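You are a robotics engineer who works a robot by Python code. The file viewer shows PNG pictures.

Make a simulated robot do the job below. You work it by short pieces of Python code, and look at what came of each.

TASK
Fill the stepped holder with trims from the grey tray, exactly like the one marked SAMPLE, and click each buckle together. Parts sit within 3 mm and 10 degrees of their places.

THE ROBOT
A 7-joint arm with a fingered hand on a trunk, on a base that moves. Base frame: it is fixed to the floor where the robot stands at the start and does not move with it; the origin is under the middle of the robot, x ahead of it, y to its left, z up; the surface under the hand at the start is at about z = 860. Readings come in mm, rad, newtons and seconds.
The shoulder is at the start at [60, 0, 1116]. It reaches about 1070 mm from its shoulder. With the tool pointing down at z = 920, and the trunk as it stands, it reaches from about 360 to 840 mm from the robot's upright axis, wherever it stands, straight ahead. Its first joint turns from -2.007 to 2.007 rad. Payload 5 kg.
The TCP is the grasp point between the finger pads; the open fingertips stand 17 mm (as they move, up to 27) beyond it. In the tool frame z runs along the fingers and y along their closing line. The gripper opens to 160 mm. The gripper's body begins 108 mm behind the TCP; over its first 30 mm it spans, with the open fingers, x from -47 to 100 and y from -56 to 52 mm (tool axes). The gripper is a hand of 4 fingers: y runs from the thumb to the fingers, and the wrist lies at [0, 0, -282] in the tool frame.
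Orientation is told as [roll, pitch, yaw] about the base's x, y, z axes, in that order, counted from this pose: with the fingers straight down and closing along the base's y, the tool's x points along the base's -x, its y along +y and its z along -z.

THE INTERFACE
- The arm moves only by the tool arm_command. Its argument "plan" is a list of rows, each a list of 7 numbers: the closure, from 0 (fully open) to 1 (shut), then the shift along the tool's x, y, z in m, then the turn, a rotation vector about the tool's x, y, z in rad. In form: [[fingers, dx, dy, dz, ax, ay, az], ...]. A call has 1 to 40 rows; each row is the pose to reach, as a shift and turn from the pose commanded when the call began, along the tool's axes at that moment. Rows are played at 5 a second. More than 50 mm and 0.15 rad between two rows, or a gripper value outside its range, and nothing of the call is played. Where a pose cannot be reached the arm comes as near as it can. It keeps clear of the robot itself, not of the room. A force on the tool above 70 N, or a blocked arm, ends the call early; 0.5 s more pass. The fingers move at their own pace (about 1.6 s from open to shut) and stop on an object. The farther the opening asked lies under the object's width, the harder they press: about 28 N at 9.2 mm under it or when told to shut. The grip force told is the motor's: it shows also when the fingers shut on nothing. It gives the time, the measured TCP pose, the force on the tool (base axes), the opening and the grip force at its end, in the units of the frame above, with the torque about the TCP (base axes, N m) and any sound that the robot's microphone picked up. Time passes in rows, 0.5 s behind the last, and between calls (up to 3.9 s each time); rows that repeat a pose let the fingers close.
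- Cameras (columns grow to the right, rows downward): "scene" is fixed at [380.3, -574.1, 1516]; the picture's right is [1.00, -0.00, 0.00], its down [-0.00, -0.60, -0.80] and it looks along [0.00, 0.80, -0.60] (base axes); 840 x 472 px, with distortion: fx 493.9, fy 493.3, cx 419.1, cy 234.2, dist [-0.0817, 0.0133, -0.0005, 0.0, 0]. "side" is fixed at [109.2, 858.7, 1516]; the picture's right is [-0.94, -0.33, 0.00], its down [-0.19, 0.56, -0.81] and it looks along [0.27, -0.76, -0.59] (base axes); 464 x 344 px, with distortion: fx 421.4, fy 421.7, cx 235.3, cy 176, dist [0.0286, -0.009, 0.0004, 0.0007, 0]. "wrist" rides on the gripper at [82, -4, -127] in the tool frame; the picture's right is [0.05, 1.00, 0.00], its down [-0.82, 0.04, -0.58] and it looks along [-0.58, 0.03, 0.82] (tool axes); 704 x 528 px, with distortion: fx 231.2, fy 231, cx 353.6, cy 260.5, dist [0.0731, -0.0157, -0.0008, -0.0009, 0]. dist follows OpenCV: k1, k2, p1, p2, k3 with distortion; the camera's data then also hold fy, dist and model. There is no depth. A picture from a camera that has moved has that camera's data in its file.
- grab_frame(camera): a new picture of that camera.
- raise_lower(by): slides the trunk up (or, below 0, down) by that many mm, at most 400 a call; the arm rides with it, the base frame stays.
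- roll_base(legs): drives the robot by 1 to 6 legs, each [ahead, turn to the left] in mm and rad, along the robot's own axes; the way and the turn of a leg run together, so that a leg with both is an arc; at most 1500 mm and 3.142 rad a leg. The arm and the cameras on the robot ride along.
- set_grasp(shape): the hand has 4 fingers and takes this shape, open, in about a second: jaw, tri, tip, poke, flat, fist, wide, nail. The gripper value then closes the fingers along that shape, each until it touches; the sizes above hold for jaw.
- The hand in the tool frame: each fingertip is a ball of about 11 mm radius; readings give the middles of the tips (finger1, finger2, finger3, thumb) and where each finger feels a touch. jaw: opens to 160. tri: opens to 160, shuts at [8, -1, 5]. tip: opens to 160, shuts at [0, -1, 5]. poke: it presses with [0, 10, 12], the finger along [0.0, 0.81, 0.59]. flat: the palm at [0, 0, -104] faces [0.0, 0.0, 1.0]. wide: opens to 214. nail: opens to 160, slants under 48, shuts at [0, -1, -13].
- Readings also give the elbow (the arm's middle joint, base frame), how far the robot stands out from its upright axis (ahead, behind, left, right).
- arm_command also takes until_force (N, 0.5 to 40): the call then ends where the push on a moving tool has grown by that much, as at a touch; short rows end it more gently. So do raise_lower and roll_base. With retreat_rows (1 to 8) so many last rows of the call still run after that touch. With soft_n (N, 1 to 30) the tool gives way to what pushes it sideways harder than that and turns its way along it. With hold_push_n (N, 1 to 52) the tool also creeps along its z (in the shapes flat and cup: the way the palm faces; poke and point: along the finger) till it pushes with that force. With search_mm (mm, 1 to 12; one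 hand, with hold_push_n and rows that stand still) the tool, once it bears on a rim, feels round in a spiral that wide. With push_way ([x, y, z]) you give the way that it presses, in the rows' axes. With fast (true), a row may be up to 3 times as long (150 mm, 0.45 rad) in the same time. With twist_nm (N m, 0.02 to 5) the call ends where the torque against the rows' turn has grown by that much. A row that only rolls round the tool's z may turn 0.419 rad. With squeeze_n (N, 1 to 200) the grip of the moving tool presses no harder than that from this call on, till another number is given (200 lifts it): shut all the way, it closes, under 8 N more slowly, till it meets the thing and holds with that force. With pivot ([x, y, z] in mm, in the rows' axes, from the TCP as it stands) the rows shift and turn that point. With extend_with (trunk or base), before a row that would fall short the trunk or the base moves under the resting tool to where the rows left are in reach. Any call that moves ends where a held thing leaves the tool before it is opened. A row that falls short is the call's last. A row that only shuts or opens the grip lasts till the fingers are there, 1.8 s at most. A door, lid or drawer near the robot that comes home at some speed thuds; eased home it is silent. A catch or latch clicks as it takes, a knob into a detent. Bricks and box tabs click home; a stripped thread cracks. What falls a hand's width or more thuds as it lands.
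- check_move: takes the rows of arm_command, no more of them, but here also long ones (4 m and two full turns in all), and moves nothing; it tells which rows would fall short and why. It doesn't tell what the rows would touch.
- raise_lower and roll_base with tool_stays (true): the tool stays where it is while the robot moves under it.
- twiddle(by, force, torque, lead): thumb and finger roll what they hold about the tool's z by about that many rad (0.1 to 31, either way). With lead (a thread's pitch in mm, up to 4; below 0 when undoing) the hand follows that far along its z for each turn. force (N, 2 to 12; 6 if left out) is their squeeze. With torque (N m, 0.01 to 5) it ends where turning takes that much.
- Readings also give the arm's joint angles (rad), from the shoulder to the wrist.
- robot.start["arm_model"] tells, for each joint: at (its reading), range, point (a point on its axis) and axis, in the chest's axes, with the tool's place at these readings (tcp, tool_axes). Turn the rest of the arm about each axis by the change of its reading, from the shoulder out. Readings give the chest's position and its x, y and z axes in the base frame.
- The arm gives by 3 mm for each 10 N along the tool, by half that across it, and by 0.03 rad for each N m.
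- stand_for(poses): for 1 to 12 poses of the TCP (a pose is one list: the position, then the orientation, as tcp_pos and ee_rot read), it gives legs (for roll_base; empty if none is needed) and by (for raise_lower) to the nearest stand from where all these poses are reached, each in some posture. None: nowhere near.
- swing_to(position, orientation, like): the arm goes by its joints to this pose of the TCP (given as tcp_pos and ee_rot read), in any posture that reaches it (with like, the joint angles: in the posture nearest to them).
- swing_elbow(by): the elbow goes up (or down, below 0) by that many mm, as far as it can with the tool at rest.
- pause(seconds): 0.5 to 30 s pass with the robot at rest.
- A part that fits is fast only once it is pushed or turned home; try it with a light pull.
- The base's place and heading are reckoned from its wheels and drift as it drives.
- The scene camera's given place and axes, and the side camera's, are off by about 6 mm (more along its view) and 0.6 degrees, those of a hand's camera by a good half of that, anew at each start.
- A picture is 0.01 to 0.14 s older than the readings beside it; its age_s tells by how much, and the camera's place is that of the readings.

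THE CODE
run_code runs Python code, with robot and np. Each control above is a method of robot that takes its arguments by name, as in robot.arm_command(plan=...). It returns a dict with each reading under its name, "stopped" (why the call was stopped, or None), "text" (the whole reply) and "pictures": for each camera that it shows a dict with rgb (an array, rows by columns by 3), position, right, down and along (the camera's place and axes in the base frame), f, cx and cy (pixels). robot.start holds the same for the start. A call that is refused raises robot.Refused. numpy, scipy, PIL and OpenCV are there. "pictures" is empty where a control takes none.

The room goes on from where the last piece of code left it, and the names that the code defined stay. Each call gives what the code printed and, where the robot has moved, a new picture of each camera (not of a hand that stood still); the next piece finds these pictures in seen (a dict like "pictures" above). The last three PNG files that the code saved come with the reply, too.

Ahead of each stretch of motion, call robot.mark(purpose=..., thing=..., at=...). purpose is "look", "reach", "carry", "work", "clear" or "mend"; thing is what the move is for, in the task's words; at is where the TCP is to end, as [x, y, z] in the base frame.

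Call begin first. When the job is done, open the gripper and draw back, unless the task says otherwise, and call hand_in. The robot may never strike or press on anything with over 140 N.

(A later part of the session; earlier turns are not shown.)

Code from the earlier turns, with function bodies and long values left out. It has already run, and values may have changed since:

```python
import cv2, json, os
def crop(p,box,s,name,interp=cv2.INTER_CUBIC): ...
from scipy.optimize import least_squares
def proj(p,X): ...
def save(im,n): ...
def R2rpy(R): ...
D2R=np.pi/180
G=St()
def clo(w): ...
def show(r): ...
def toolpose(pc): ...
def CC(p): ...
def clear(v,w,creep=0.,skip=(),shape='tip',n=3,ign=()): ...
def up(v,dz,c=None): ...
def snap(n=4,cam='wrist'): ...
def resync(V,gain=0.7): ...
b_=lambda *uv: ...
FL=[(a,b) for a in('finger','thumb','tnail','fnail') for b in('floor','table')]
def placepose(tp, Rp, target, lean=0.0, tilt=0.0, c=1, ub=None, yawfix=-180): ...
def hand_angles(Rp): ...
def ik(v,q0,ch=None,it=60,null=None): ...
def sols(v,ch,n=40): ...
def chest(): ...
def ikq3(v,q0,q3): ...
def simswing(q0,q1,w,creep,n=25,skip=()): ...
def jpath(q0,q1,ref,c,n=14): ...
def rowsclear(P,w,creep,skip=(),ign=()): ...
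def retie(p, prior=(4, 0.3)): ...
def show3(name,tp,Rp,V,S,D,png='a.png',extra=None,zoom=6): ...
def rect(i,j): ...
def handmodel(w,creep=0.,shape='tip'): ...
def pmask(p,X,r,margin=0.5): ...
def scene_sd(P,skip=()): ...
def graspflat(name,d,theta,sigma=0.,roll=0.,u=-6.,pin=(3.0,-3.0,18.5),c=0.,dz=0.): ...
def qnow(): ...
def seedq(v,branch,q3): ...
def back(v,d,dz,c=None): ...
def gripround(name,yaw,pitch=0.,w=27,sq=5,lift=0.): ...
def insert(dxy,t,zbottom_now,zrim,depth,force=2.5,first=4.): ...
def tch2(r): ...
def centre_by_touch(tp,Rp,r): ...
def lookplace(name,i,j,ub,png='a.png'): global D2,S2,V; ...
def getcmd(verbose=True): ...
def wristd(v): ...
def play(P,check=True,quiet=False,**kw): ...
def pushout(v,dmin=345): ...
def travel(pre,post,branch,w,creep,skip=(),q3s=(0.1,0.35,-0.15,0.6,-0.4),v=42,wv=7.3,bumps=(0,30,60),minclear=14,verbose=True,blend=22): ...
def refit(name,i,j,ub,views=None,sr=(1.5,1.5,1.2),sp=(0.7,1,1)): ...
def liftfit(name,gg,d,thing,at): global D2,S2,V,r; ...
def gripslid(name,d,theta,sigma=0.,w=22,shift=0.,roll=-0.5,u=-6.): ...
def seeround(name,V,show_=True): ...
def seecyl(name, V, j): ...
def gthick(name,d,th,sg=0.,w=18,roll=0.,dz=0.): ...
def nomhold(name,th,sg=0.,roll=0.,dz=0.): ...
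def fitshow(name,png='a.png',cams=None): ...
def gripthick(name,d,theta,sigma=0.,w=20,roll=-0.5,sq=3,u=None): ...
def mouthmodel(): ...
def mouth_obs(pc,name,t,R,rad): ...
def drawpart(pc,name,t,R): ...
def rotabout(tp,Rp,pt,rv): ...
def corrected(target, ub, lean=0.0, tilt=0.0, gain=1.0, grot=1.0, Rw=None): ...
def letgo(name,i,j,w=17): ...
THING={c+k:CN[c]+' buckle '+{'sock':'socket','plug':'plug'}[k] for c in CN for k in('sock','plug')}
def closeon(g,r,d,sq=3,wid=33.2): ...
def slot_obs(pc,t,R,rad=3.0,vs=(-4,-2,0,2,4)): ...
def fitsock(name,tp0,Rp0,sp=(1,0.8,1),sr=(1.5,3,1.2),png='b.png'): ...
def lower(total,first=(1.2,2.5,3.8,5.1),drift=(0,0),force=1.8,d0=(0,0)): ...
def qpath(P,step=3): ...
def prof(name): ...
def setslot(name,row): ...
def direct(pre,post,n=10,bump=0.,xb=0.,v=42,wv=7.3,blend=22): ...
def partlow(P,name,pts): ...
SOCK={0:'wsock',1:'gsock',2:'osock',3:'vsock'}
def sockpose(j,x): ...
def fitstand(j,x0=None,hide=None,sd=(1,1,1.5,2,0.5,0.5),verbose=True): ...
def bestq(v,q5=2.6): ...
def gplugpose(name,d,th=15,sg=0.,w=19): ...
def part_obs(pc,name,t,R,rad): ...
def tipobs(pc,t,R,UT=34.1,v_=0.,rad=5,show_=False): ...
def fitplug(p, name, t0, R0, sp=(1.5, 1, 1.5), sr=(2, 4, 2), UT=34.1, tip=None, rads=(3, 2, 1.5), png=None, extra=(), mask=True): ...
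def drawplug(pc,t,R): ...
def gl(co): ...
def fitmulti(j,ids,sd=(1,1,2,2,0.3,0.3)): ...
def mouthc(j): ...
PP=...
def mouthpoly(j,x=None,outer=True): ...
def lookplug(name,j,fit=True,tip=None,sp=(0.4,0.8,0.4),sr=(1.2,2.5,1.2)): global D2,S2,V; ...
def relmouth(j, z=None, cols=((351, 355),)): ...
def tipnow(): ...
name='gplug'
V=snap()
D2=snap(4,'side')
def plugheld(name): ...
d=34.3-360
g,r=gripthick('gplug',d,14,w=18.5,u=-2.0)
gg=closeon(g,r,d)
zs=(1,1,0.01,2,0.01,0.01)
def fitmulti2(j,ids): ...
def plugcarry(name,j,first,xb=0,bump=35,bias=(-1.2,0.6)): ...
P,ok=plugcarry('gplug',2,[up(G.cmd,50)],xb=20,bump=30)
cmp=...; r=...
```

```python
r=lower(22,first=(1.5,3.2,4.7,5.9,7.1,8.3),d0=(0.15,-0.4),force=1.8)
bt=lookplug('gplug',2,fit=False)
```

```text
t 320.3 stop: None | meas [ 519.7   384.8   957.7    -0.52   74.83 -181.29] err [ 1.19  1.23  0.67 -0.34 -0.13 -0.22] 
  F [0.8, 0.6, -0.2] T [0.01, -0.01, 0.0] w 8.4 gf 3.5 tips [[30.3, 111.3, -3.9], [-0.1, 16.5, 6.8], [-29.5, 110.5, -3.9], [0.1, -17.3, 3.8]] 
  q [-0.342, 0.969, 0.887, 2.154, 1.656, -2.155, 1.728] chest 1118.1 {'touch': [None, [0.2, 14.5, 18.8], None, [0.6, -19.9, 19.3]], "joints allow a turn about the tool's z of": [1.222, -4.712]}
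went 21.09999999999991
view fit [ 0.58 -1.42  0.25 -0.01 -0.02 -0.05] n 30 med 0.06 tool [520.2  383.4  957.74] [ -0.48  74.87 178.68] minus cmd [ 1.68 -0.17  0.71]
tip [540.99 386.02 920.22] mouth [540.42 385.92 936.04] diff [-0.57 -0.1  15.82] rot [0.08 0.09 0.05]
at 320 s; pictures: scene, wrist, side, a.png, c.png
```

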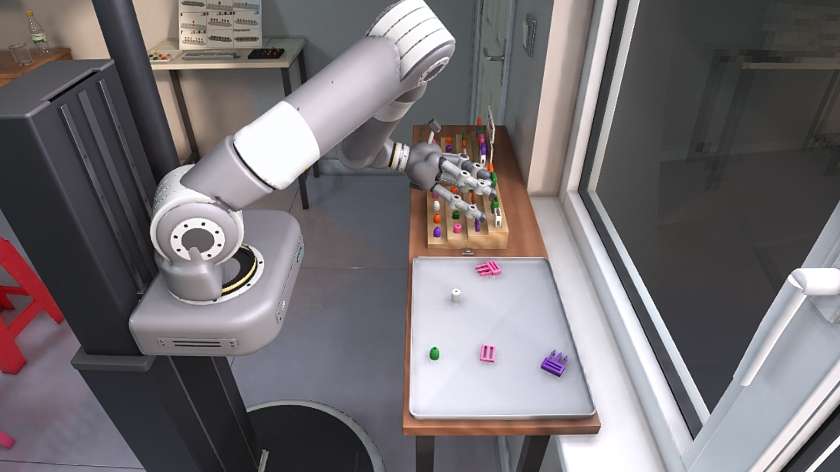

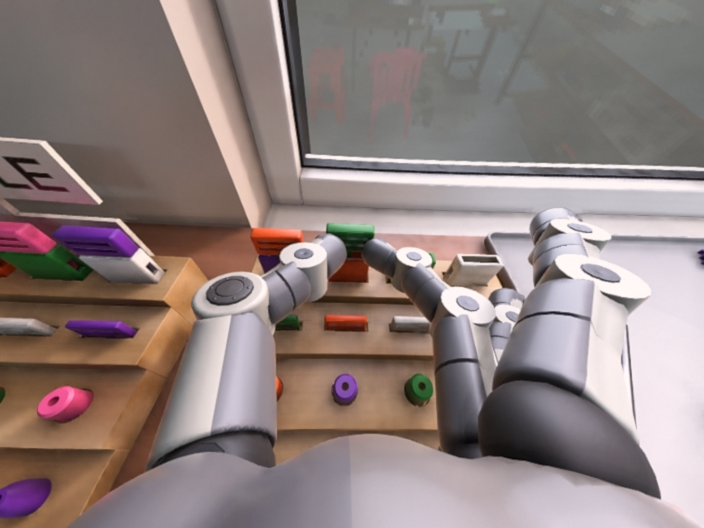

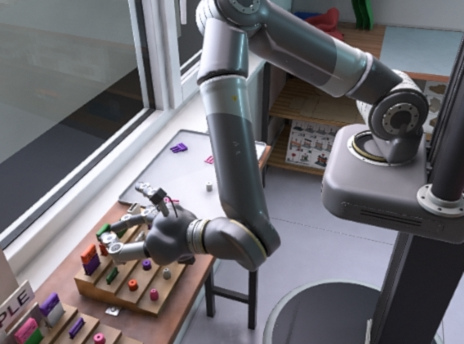

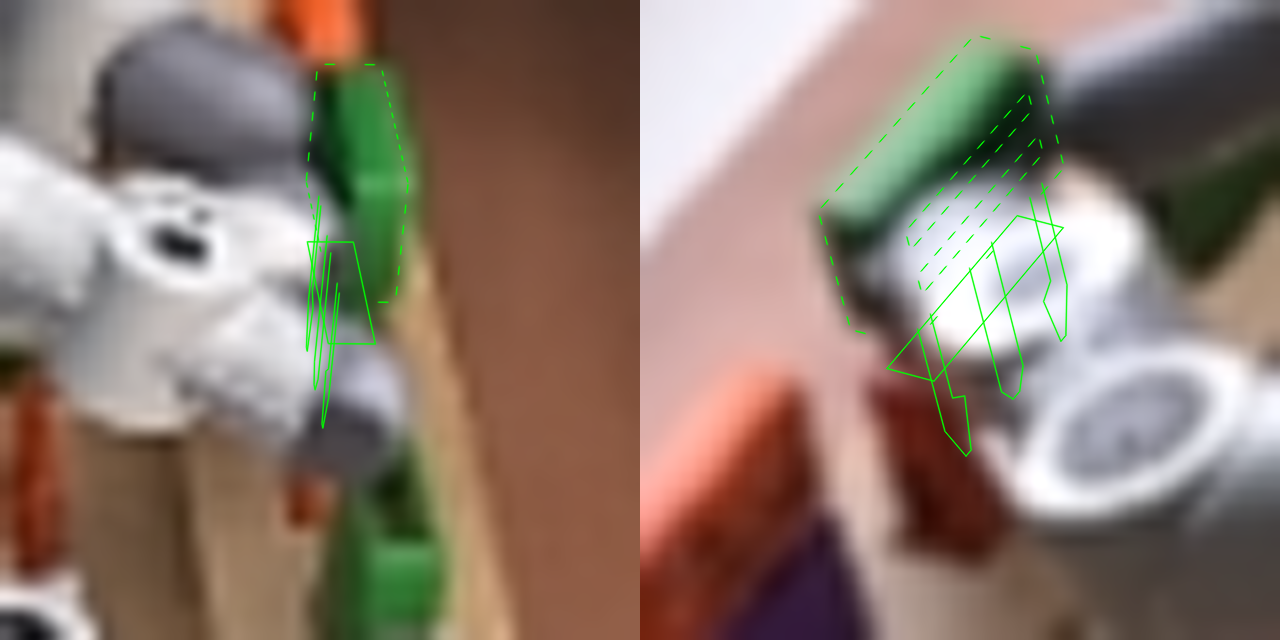

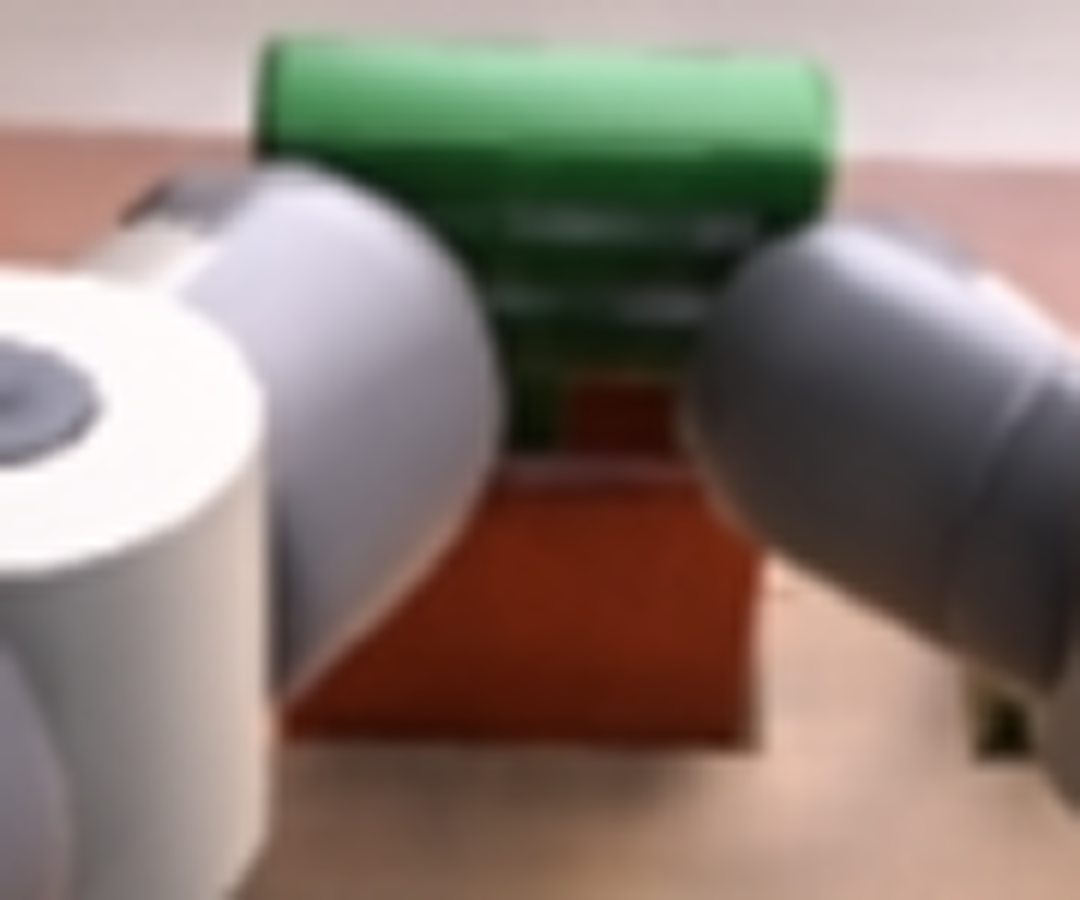

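```python
r=letgo('gplug',3,2);show(r)
name='pplug';d=G.P[name][2]-360;g=gplugpose(name,d,15,w=17)
print(wristd(g),clear(g,17,0.05,skip=(name,),ign=FL,n=3),clear(g,9,0.6,skip=(name,),ign=FL,n=3))
pre=[back(G.cmd,12,12),back(G.cmd,16,50,clo(17))];post=[up(g,58),up(g,14)]
P=direct(pre,post,bump=28,xb=-8);o=qpath(P);c1=rowsclear(P[2:-3],17,0.2,ign=FL);print(c1,rowsclear(P,17,0.2,ign=FL))
if o[:,7].max()<0.01 and c1[0][0]>15:
    robot.mark(purpose='reach',thing=THING[name],at=[float(x) for x in g[:3]])
    r=play(P)
    V=snap();S2=snap(4,'scene');D2=snap(4,'side');print(resync(V));v=fitshow(name)
```

```text
t 321.8 stop: None | meas [ 517.2   383.5   957.4    -0.52   74.83 -181.29] err [ 0.69 -0.07  0.07 -0.34 -0.13 -0.22] 
  F [0.5, -0.3, -0.5] T [-0.02, 0.01, -0.02] w 16.9 gf 0.0 tips [[29.9, 125.3, -15.0], [-0.1, 18.9, 6.6], [-29.4, 123.8, -13.8], [0.1, -20.6, 4.4]] 
  q [-0.339, 0.969, 0.897, 2.159, 1.663, -2.166, 1.733] chest 1115.7 {"joints allow a turn about the tool's z of": [1.222, -4.887]}
576.9894625654092 [(2.4, 'thumb', 'rim'), (16.2, 'thumb', 'Hwsock'), (17.7, 'thumb', 'step3')] [(4.6, 'thumb', 'rim'), (9.8, 'idle+', 'floor'), (14.0, 'idle+', 'table')]
rows 18 wrist min 397 every row is in reach
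q end [ 0.49  1.29  1.45  1.69  2.68 -1.96 -0.13] elbow [ 407. -141. 1221.] min margin [1.4  1.14 0.9  0.28 0.12 0.69 1.26] max step 0.19 err 0.0002 elbow zmin 1221.0 xmax 407.0
((30.7, 'tnail', 'Hwsock'), [517.0, 228.0, 981.0]) ((9.5, 'fnail', 'pplug'), [530.0, 179.0, 903.0])
t 325.9 stop: None | meas [ 530.    178.2   903.6    -0.57  -15.01 -159.97] err [ 0.33 -0.85  0.54 -0.07 -0.01  0.12] 
  F [0.0, -0.1, 0.6] T [0.01, -0.01, -0.04] w 16.9 gf 0.1 tips [[29.9, 125.3, -15.0], [-0.1, 18.9, 6.6], [-29.4, 123.8, -13.8], [0.1, -20.6, 4.4]] 
  q [0.494, 1.304, 1.471, 1.682, 2.676, -1.983, -0.113] chest 1115.5 {"joints allow a turn about the tool's z of": [3.491, -3.491]}
[-0.05 -0.23  0.46]
pplug was [524.37 180.81 199.91] fit [522.28 180.01 199.77   0.  ] n [63] med 0.24936635650823444
at 326 s; pictures: scene, wrist, side, a.png
```

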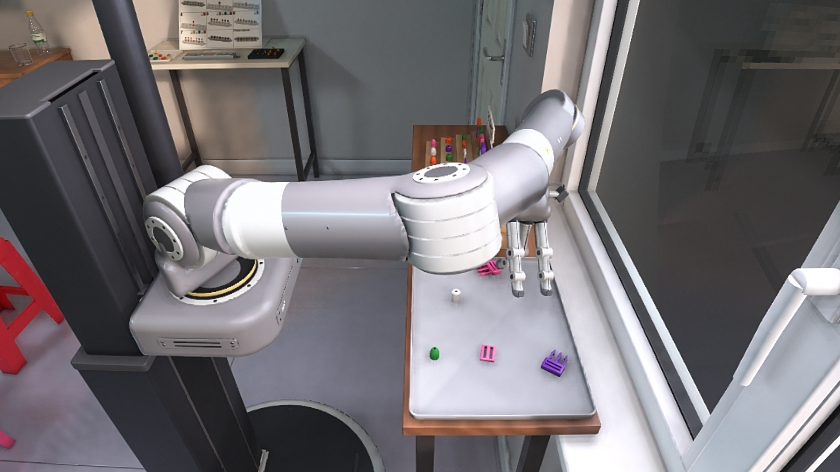

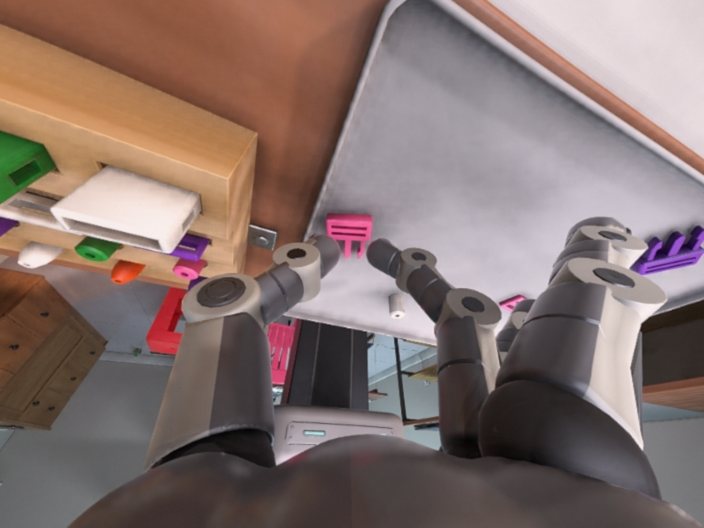

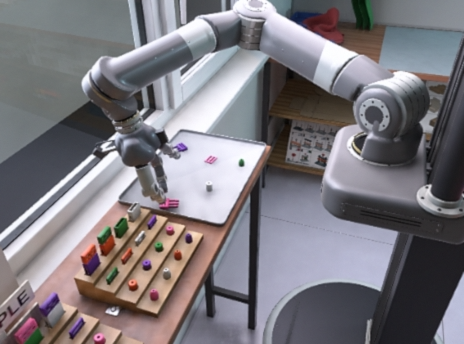

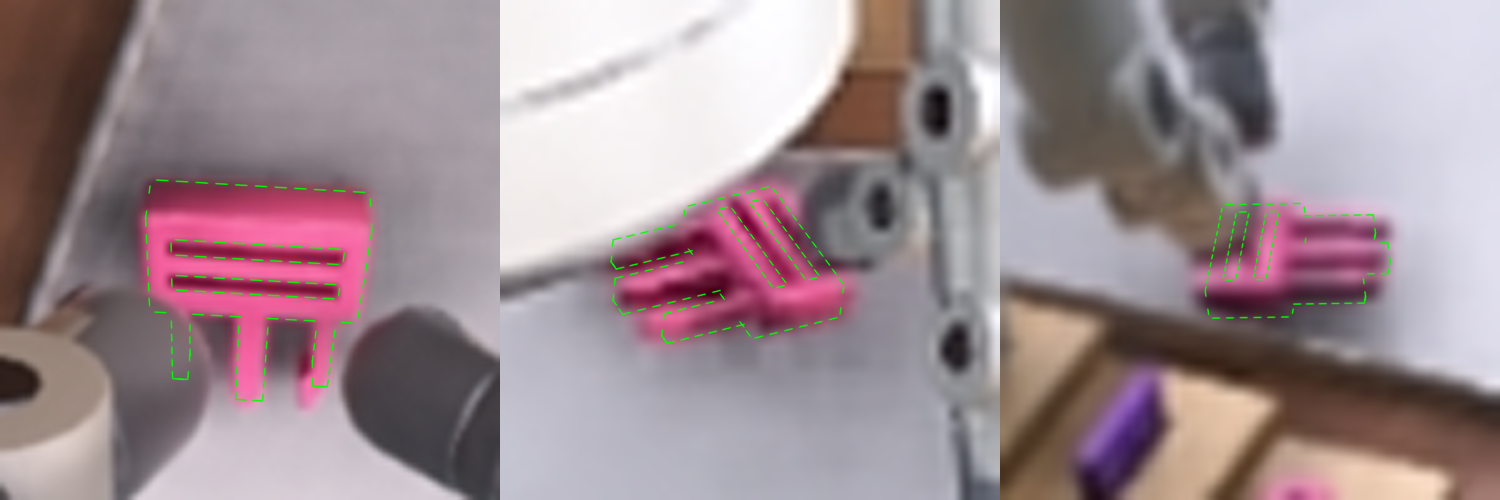

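```python
G.P['pplug']=np.array([522.5,180.1,199.8]);d=199.8-360
g,r=gripthick('pplug',d,15,w=17,u=-2.0)
gg=closeon(g,r,d)
if gg is not None and liftfit('pplug',gg,d,THING['pplug'],[519,331,957]): plugheld('pplug')
```

```text
t 328.3 stop: stopped in row 10: the force on the tool changed by as much as was asked; the commanded pose now lies on the row's line, as far along as the tool got | meas [ 528.4   177.8   890.5    -0.69  -15.01 -159.97] err [ 0.    0.    0.   -0.19 -0.01  0.23] 
  F [0.4, 0.5, 1.7] T [0.01, 0.04, 0.02] w 17.2 gf 0.0 tips [[29.9, 125.3, -15.0], [-0.1, 18.9, 6.6], [-29.4, 123.8, -13.8], [0.1, -20.6, 4.4]] 
  q [0.496, 1.323, 1.459, 1.695, 2.642, -1.958, -0.12] chest 1115.5 {'touch': [None, None, None, [3.0, -20.9, 15.9]], "joints allow a turn about the tool's z of": [3.491, -3.491], 'stopped in row 10': "the force on the tool changed by as much as was asked; the commanded pose now lies on the row's line, as far along as the tool got"}
planned z 889.0635585428132 touch [None, None, None, [3.0, -20.9, 15.9]]
t 329.4 stop: None | meas [ 528.8   179.2   890.6    -0.57  -15.01 -159.97] err [ 1.47  1.04  0.42 -0.07 -0.01  0.23] 
  F [0.2, 0.3, 2.8] T [0.03, 0.03, -0.02] w 6.7 gf 3.4 tips [[30.7, 122.5, -13.1], [0.3, 16.1, 7.2], [-30.1, 122.8, -13.1], [-0.8, -17.1, 4.5]] 
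  q [0.492, 1.319, 1.457, 1.691, 2.646, -1.958, -0.12] chest 1115.5 {'touch': [None, [1.2, 14.1, 18.0], None, [0.1, -18.6, 19.3]], "joints allow a turn about the tool's z of": [3.491, -3.491]}
t 331.1 stop: None | meas [ 527.6   178.2   919.3    -0.57  -14.9  -159.97] err [ 0.27  0.04 -0.88 -0.07  0.1   0.23] 
  F [-0.5, 0.0, -1.1] T [0.0, 0.05, 0.02] w 7.0 gf 3.1 tips [[30.4, 111.4, -4.5], [0.3, 16.1, 7.2], [-29.0, 112.4, -5.1], [-0.8, -17.1, 4.5]] 
  q [0.497, 1.262, 1.471, 1.684, 2.714, -1.977, -0.126] chest 1115.5 {'touch': [None, [1.1, 13.8, 18.4], None, [-0.1, -19.3, 18.4]], "joints allow a turn about the tool's z of": [3.491, -3.491]}
[ 1.58 -2.73 20.94] [ -0.5 -15.    0. ]
in-hand change [-0.5  -0.16 -0.11 -0.16  3.62 -0.33] sd [0.52 0.12 0.51 0.75 1.15 0.42] n [54, 26, 22] cam off [ 0.16 -0.52 -0.57 -0.62 -0.55  0.05]
[ 2.09 -2.89 20.92] [ -0.35 -18.63   0.29]
touch in part [ 0.08 16.7   2.61]
touch in part [  1.32 -16.39   3.18]
plug change [-0.22 -0.    0.44 -0.04 -2.45 -0.05] sd [0.59 0.12 0.52 0.82 0.42 0.46] n 54 tip [347.4  268.43] res -0.10830683813657567
held [ 1.91 -2.88 20.86] [ -0.29 -16.17   0.32]
ball in part [-2.34 19.04 13.48]
ball in part [ -1.9  -14.14  16.54]
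at 331 s; pictures: scene, wrist, side, a.png, b.png
```

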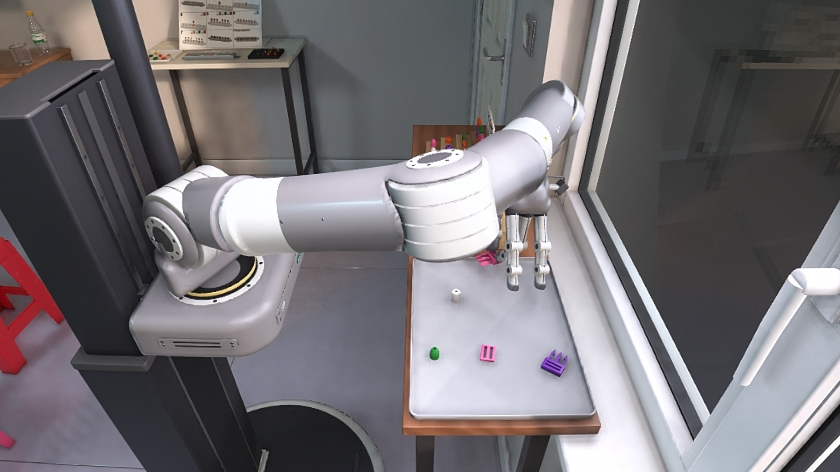

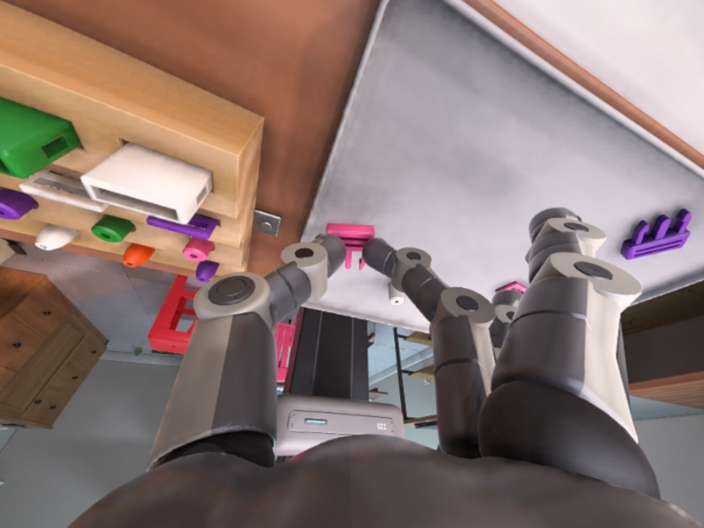

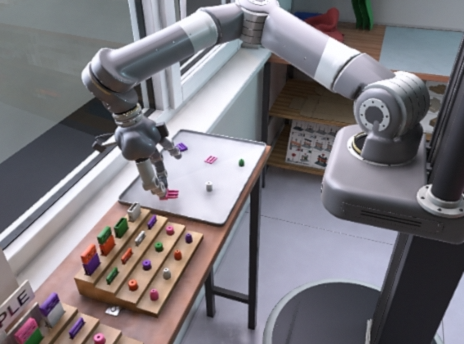

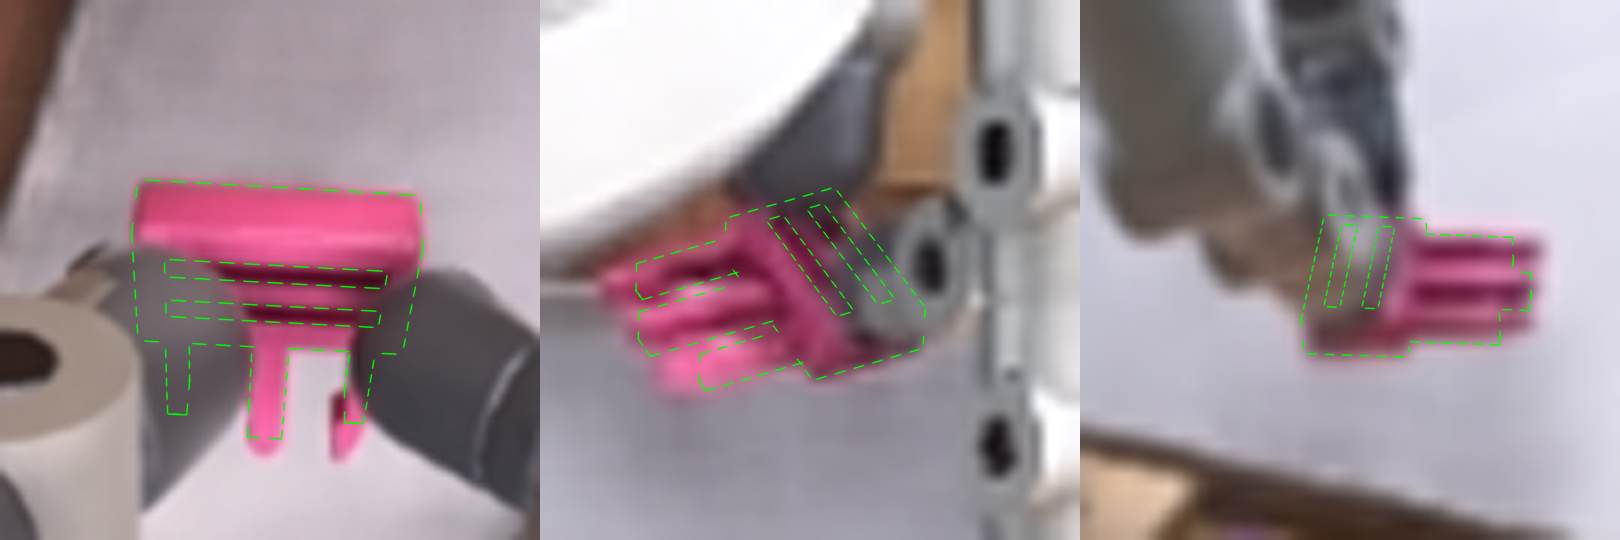

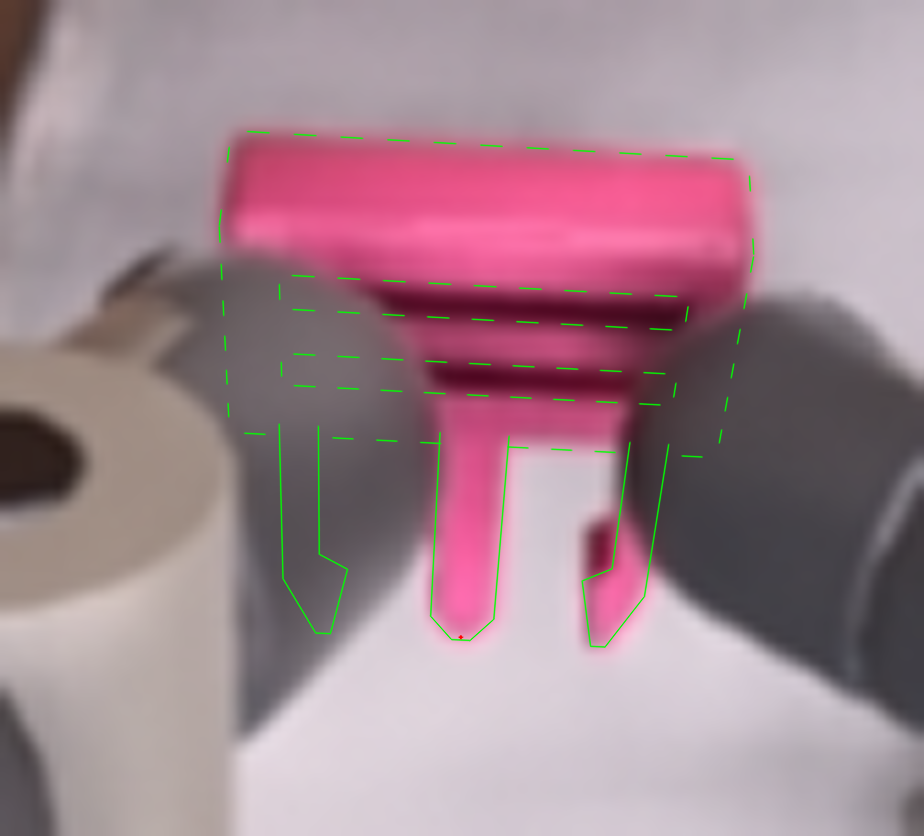

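```python
a_=up(G.cmd,30);a_[4]+=3
P,ok=plugcarry('pplug',1,[a_],xb=-5,bump=40,bias=(-1.3,0.4))
if ok:
    r=play(P);bt=lookplug('pplug',1,fit=False);m_=relmouth(1);print('diff',m_-tipnow());cmp()
```

```text
rows 18 wrist min 369 every row is in reach
q end [-0.18  0.86  0.95  2.32  1.59 -2.08  1.69] elbow [ 357.   88. 1352.] min margin [1.34 1.06 0.84 0.2  0.14 0.79 1.31] max step 0.19 err 0.0002 elbow zmin 1240.0 xmax 399.0
[ 519.41  331.11  978.73    0.85   73.82 -178.61    1.  ] ((19.3, 'thumb', 'Hgplug'), [519.0, 331.0, 979.0]) (36.3, 'rim', [527.0, 178.0, 933.0]) at depth [(5.4, 'tnail', 'Hgsock'), (11.8, 'thumb', 'Hgplug'), (14.4, 'finger', 'Hwsock')]
t 335.1 stop: None | meas [ 520.8   330.6   976.5     1.66   73.74 -177.85] err [ 1.39 -0.51 -2.23  0.81 -0.08  0.76] 
  F [0.4, -0.3, 0.2] T [0.04, 0.0, -0.01] w 6.4 gf 3.0 tips [[30.4, 111.4, -4.5], [0.3, 16.1, 7.2], [-29.0, 112.4, -5.1], [-0.8, -17.1, 4.5]] 
  q [-0.169, 0.883, 0.97, 2.318, 1.595, -2.103, 1.688] chest 1115.6 {'touch': [None, [-0.8, 14.8, 19.1], None, [-0.1, -20.5, 19.0]], "joints allow a turn about the tool's z of": [1.222, -4.712]}
view fit [-0.26 -0.26  0.84 -0.02 -0.03  0.01] n 43 med 0.1 tool [520.51 330.45 977.79] [   1.52   73.72 -177.95] minus cmd [ 1.1  -0.66 -0.94]
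tip [540.99 333.41 940.55] mouth [541.25 333.78 936.04] diff [ 0.27  0.38 -4.51] rot [-0.19  0.09  0.02]
mouth in this view [541.54 333.79 936.04] thickness [np.float64(7.17), np.float64(7.06), np.float64(7.08)]
diff [ 0.56  0.39 -4.51]
at 335 s; pictures: scene, wrist, side, a.png, c.png, b.png
```

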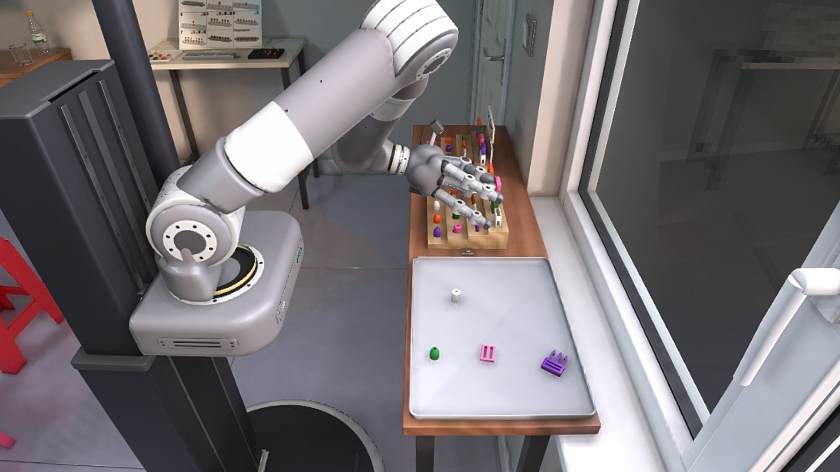

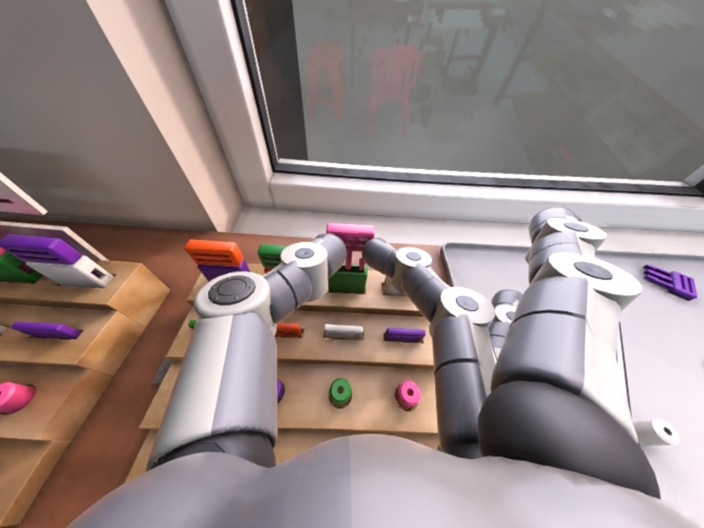

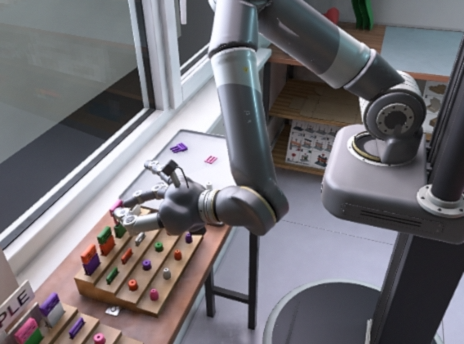

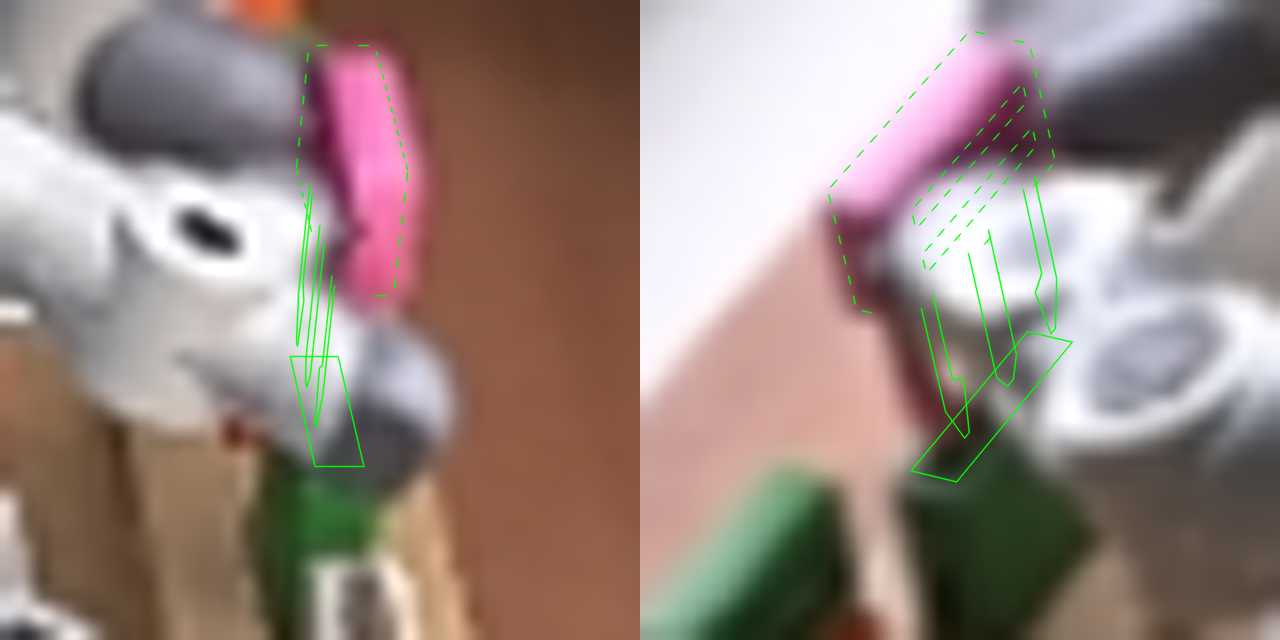

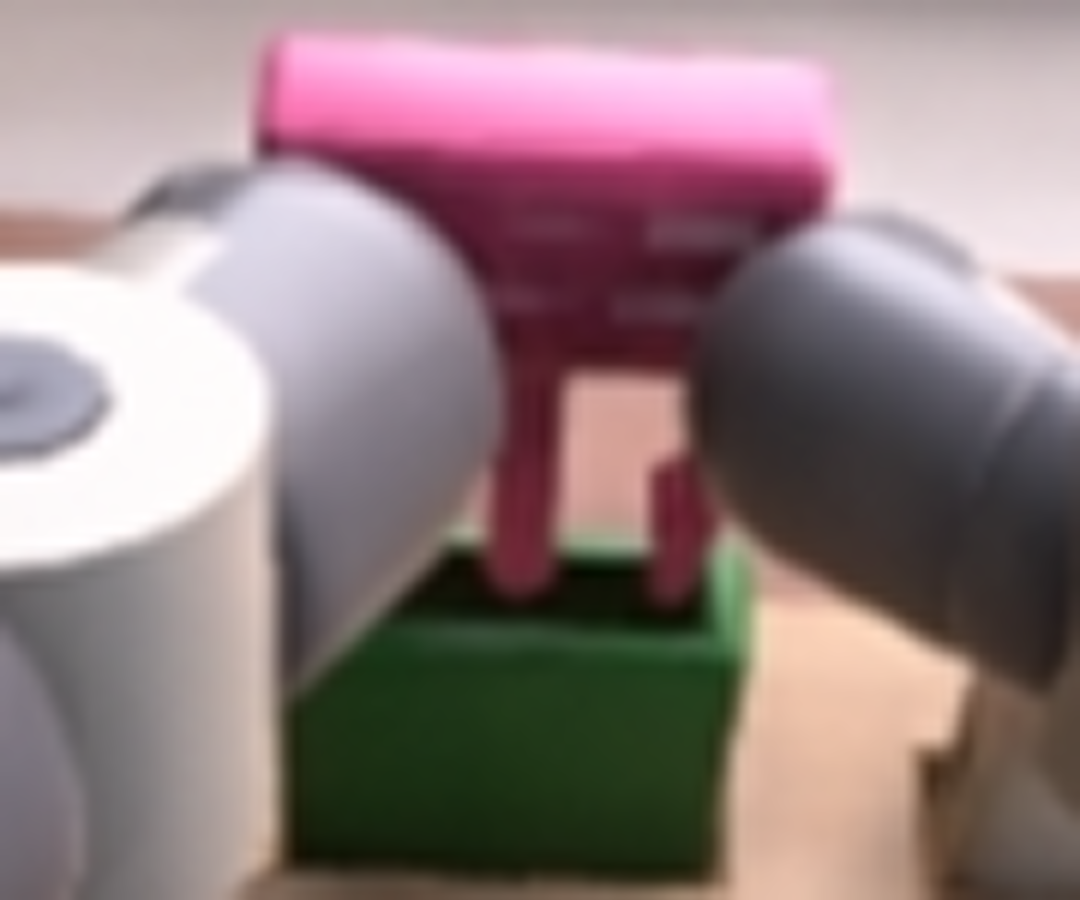

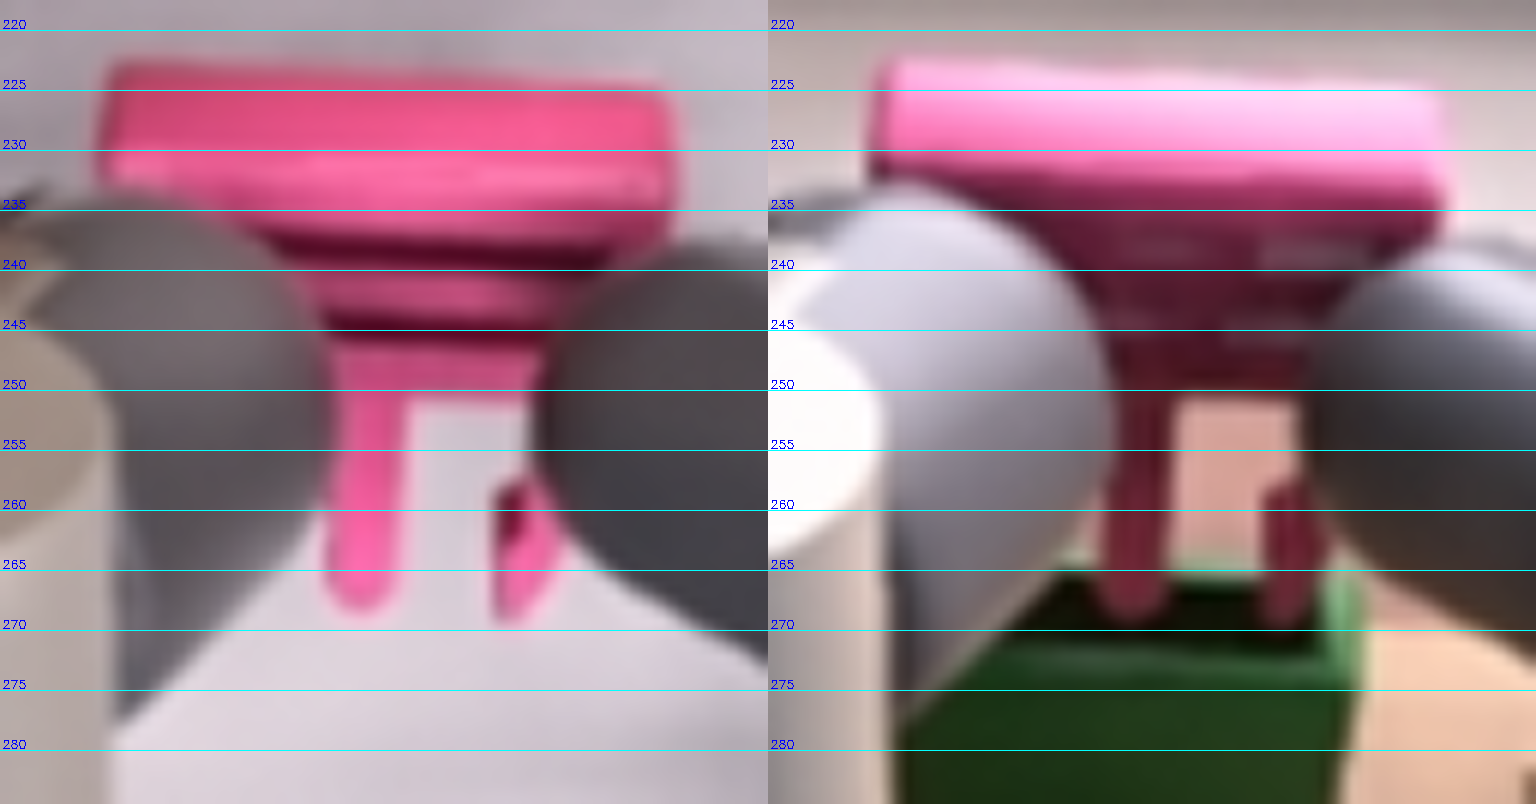

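```python
r=lower(21,first=(1.2,2.6,3.9,5.1,6.3),d0=(0.35,0.4),force=1.8)
bt=lookplug('pplug',1,fit=False)
```

```text
t 338.0 stop: None | meas [ 521.8   331.    957.7     1.49   73.51 -178.02] err [ 2.04 -0.51 -0.03  0.64 -0.31  0.59] 
  F [-0.7, -0.6, -0.1] T [0.0, 0.0, -0.02] w 6.4 gf 3.0 tips [[30.4, 111.4, -4.5], [0.3, 16.1, 7.2], [-29.0, 112.4, -5.1], [-0.8, -17.1, 4.5]] 
  q [-0.192, 0.93, 0.93, 2.306, 1.576, -2.129, 1.724] chest 1117.8 {'touch': [None, [0.0, 13.7, 19.2], None, [0.1, -19.8, 18.8]], "joints allow a turn about the tool's z of": [1.222, -4.712]}
went 18.799999999999955
view fit [-0.76 -1.18 -0.14 -0.01 -0.55 -0.06] n 48 med 0.12 tool [521.96 330.39 958.69] [   1.69   74.08 -177.88] minus cmd [ 2.2  -1.13  0.95]
tip [542.68 333.29 921.58] mouth [541.25 333.78 936.04] diff [-1.43  0.5  14.46] rot [-0.22 -0.27 -0.07]
at 338 s; pictures: scene, wrist, side, a.png, c.png
```

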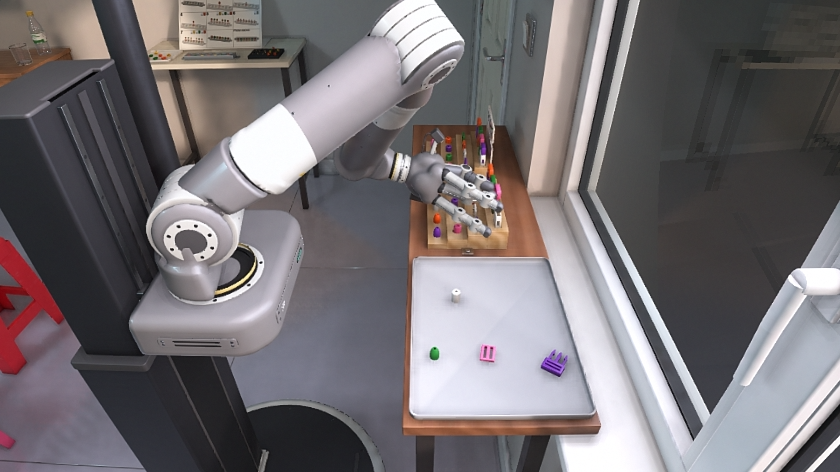

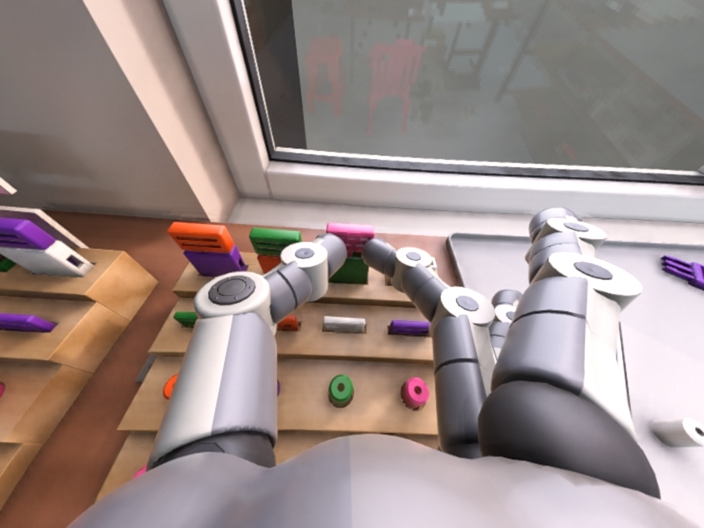

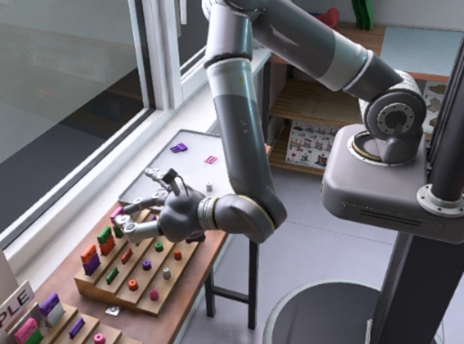

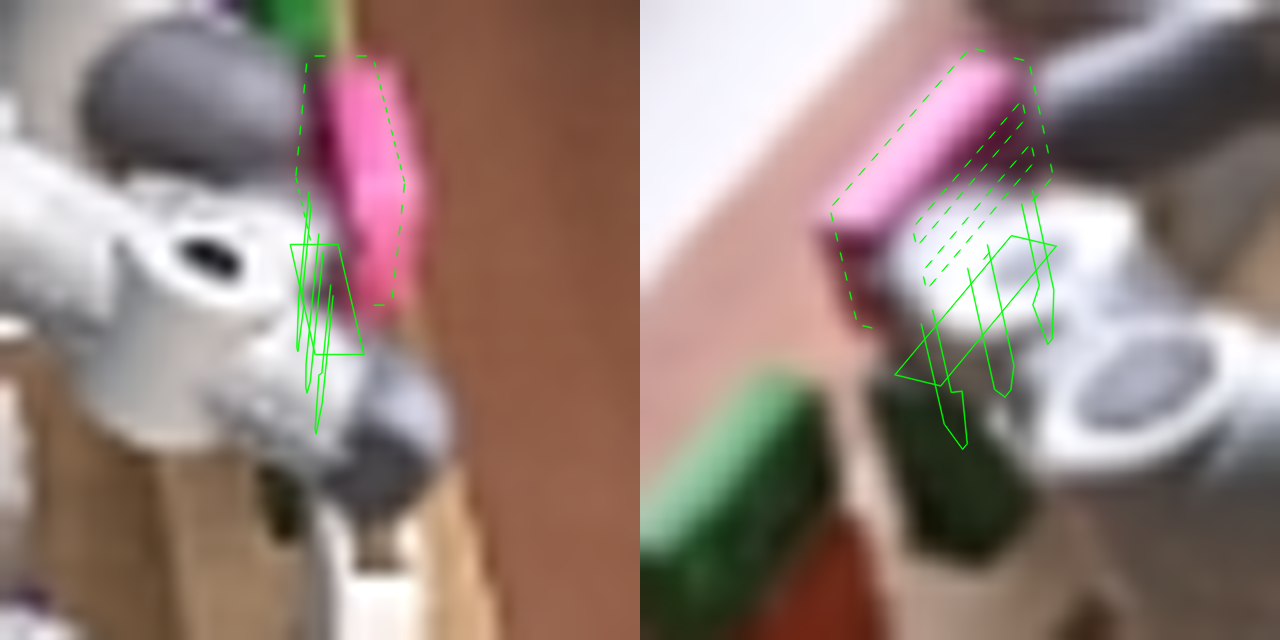

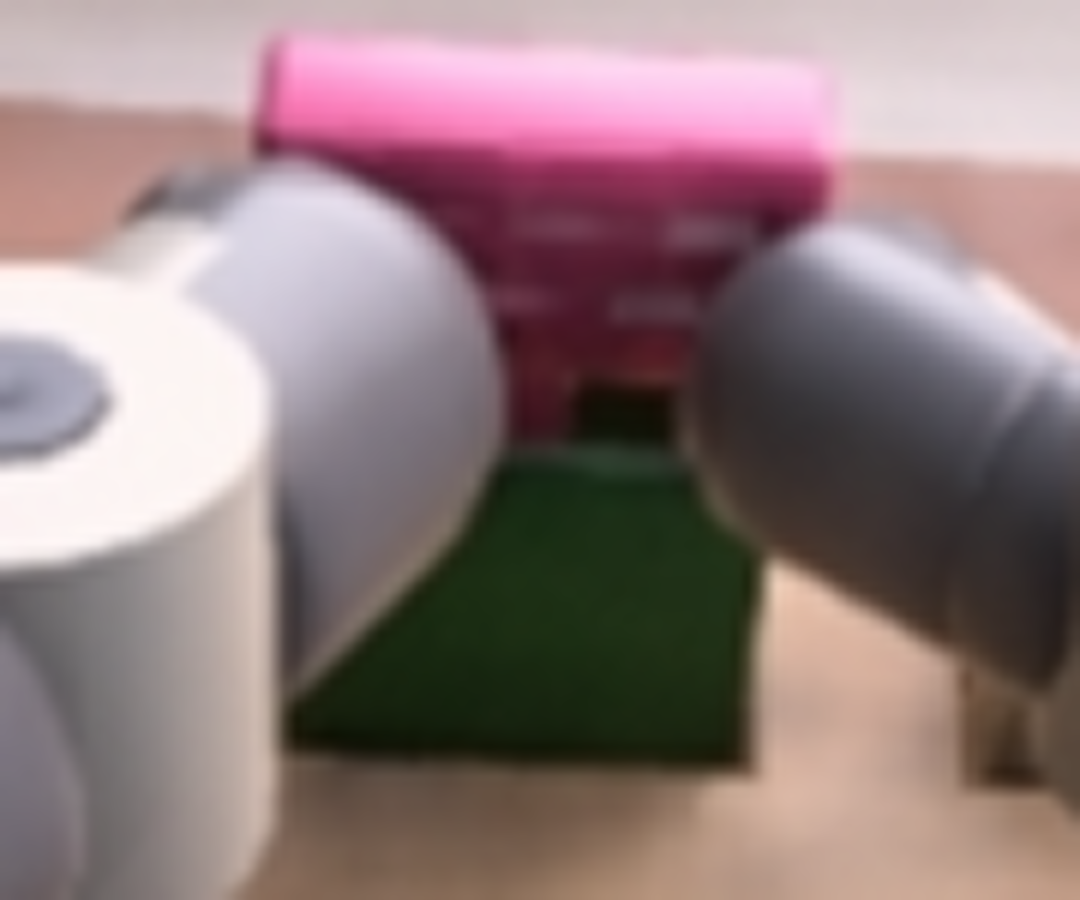

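```python
r=letgo('pplug',3,1);show(r)
name='vplug';d=G.P[name][2]-360;g=gplugpose(name,d,15,w=19)
print(wristd(g),clear(g,19,0.05,skip=(name,),ign=FL,n=3),clear(g,9,0.6,skip=(name,),ign=FL,n=3))
pre=[back(G.cmd,12,12),back(G.cmd,16,50,clo(19))];post=[up(g,75),up(g,14)]
P=direct(pre,post,bump=10);o=qpath(P);c1=rowsclear(P[2:-3],19,0.2,ign=FL);print(c1,rowsclear(P,19,0.2,ign=FL))
if o[:,7].max()<0.01 and c1[0][0]>15 and o[:,10].min()>1020 and o[:,8].max()<480:
    robot.mark(purpose='reach',thing=THING[name],at=[float(x) for x in g[:3]])
    r=play(P)
    V=snap();S2=snap(4,'scene');D2=snap(4,'side');print(resync(V));v=fitshow(name)
```

```text
t 339.3 stop: None | meas [ 519.6   331.6   957.1     1.66   73.57 -177.85] err [ 1.84  0.09 -0.93  0.81 -0.25  0.76] 
  F [-0.6, -0.2, 0.6] T [0.01, 0.02, 0.01] w 17.0 gf 0.1 tips [[30.8, 124.3, -15.6], [-0.3, 19.2, 5.9], [-30.1, 123.7, -14.8], [0.9, -20.8, 4.4]] 
  q [-0.197, 0.927, 0.927, 2.309, 1.583, -2.133, 1.733] chest 1117.8 {"joints allow a turn about the tool's z of": [1.222, -4.712]}
503.44221092867673 [(15.4, 'idle+', 'pslid'), (18.7, 'idle+', 'floor'), (20.3, 'thumb', 'rim')] [(4.8, 'idle+', 'pslid'), (9.8, 'idle+', 'floor'), (14.0, 'idle+', 'table')]
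rows 26 wrist min 371 every row is in reach
q end [ 1.24  1.21  1.46  1.94  2.31 -1.29  1.6 ] elbow [ 216. -330. 1250.] min margin [0.7  1.02 0.97 0.21 0.43 0.72 1.16] max step 0.1 err 0.0 elbow zmin 1250.0 xmax 364.0
((38.2, 'idle-', 'wcyl'), [548.0, 123.0, 995.0]) ((9.8, 'fnail', 'Hpplug'), [509.0, 332.0, 969.0])
t 345.0 stop: None | meas [ 590.8   -67.7   901.8    -0.34  -15.01 -304.88] err [ 1.29 -0.13 -1.26  0.16 -0.01  0.3 ] 
  F [0.3, 0.9, 0.2] T [0.03, -0.03, 0.0] w 18.6 gf 0.2 tips [[30.8, 124.3, -15.6], [0.8, 19.4, 6.4], [-30.1, 123.7, -14.8], [0.7, -21.9, 4.2]] 
  q [1.236, 1.22, 1.471, 1.941, 2.313, -1.306, 1.604] chest 1117.2 {"joints allow a turn about the tool's z of": [1.92, -3.84]}
[ 0.68  0.04 -0.88]
vplug was [594.86 -65.98  54.82] fit [594.93 -66.19  55.16   0.  ] n [87] med 0.25825576659881955
at 345 s; pictures: scene, wrist, side, a.png
```

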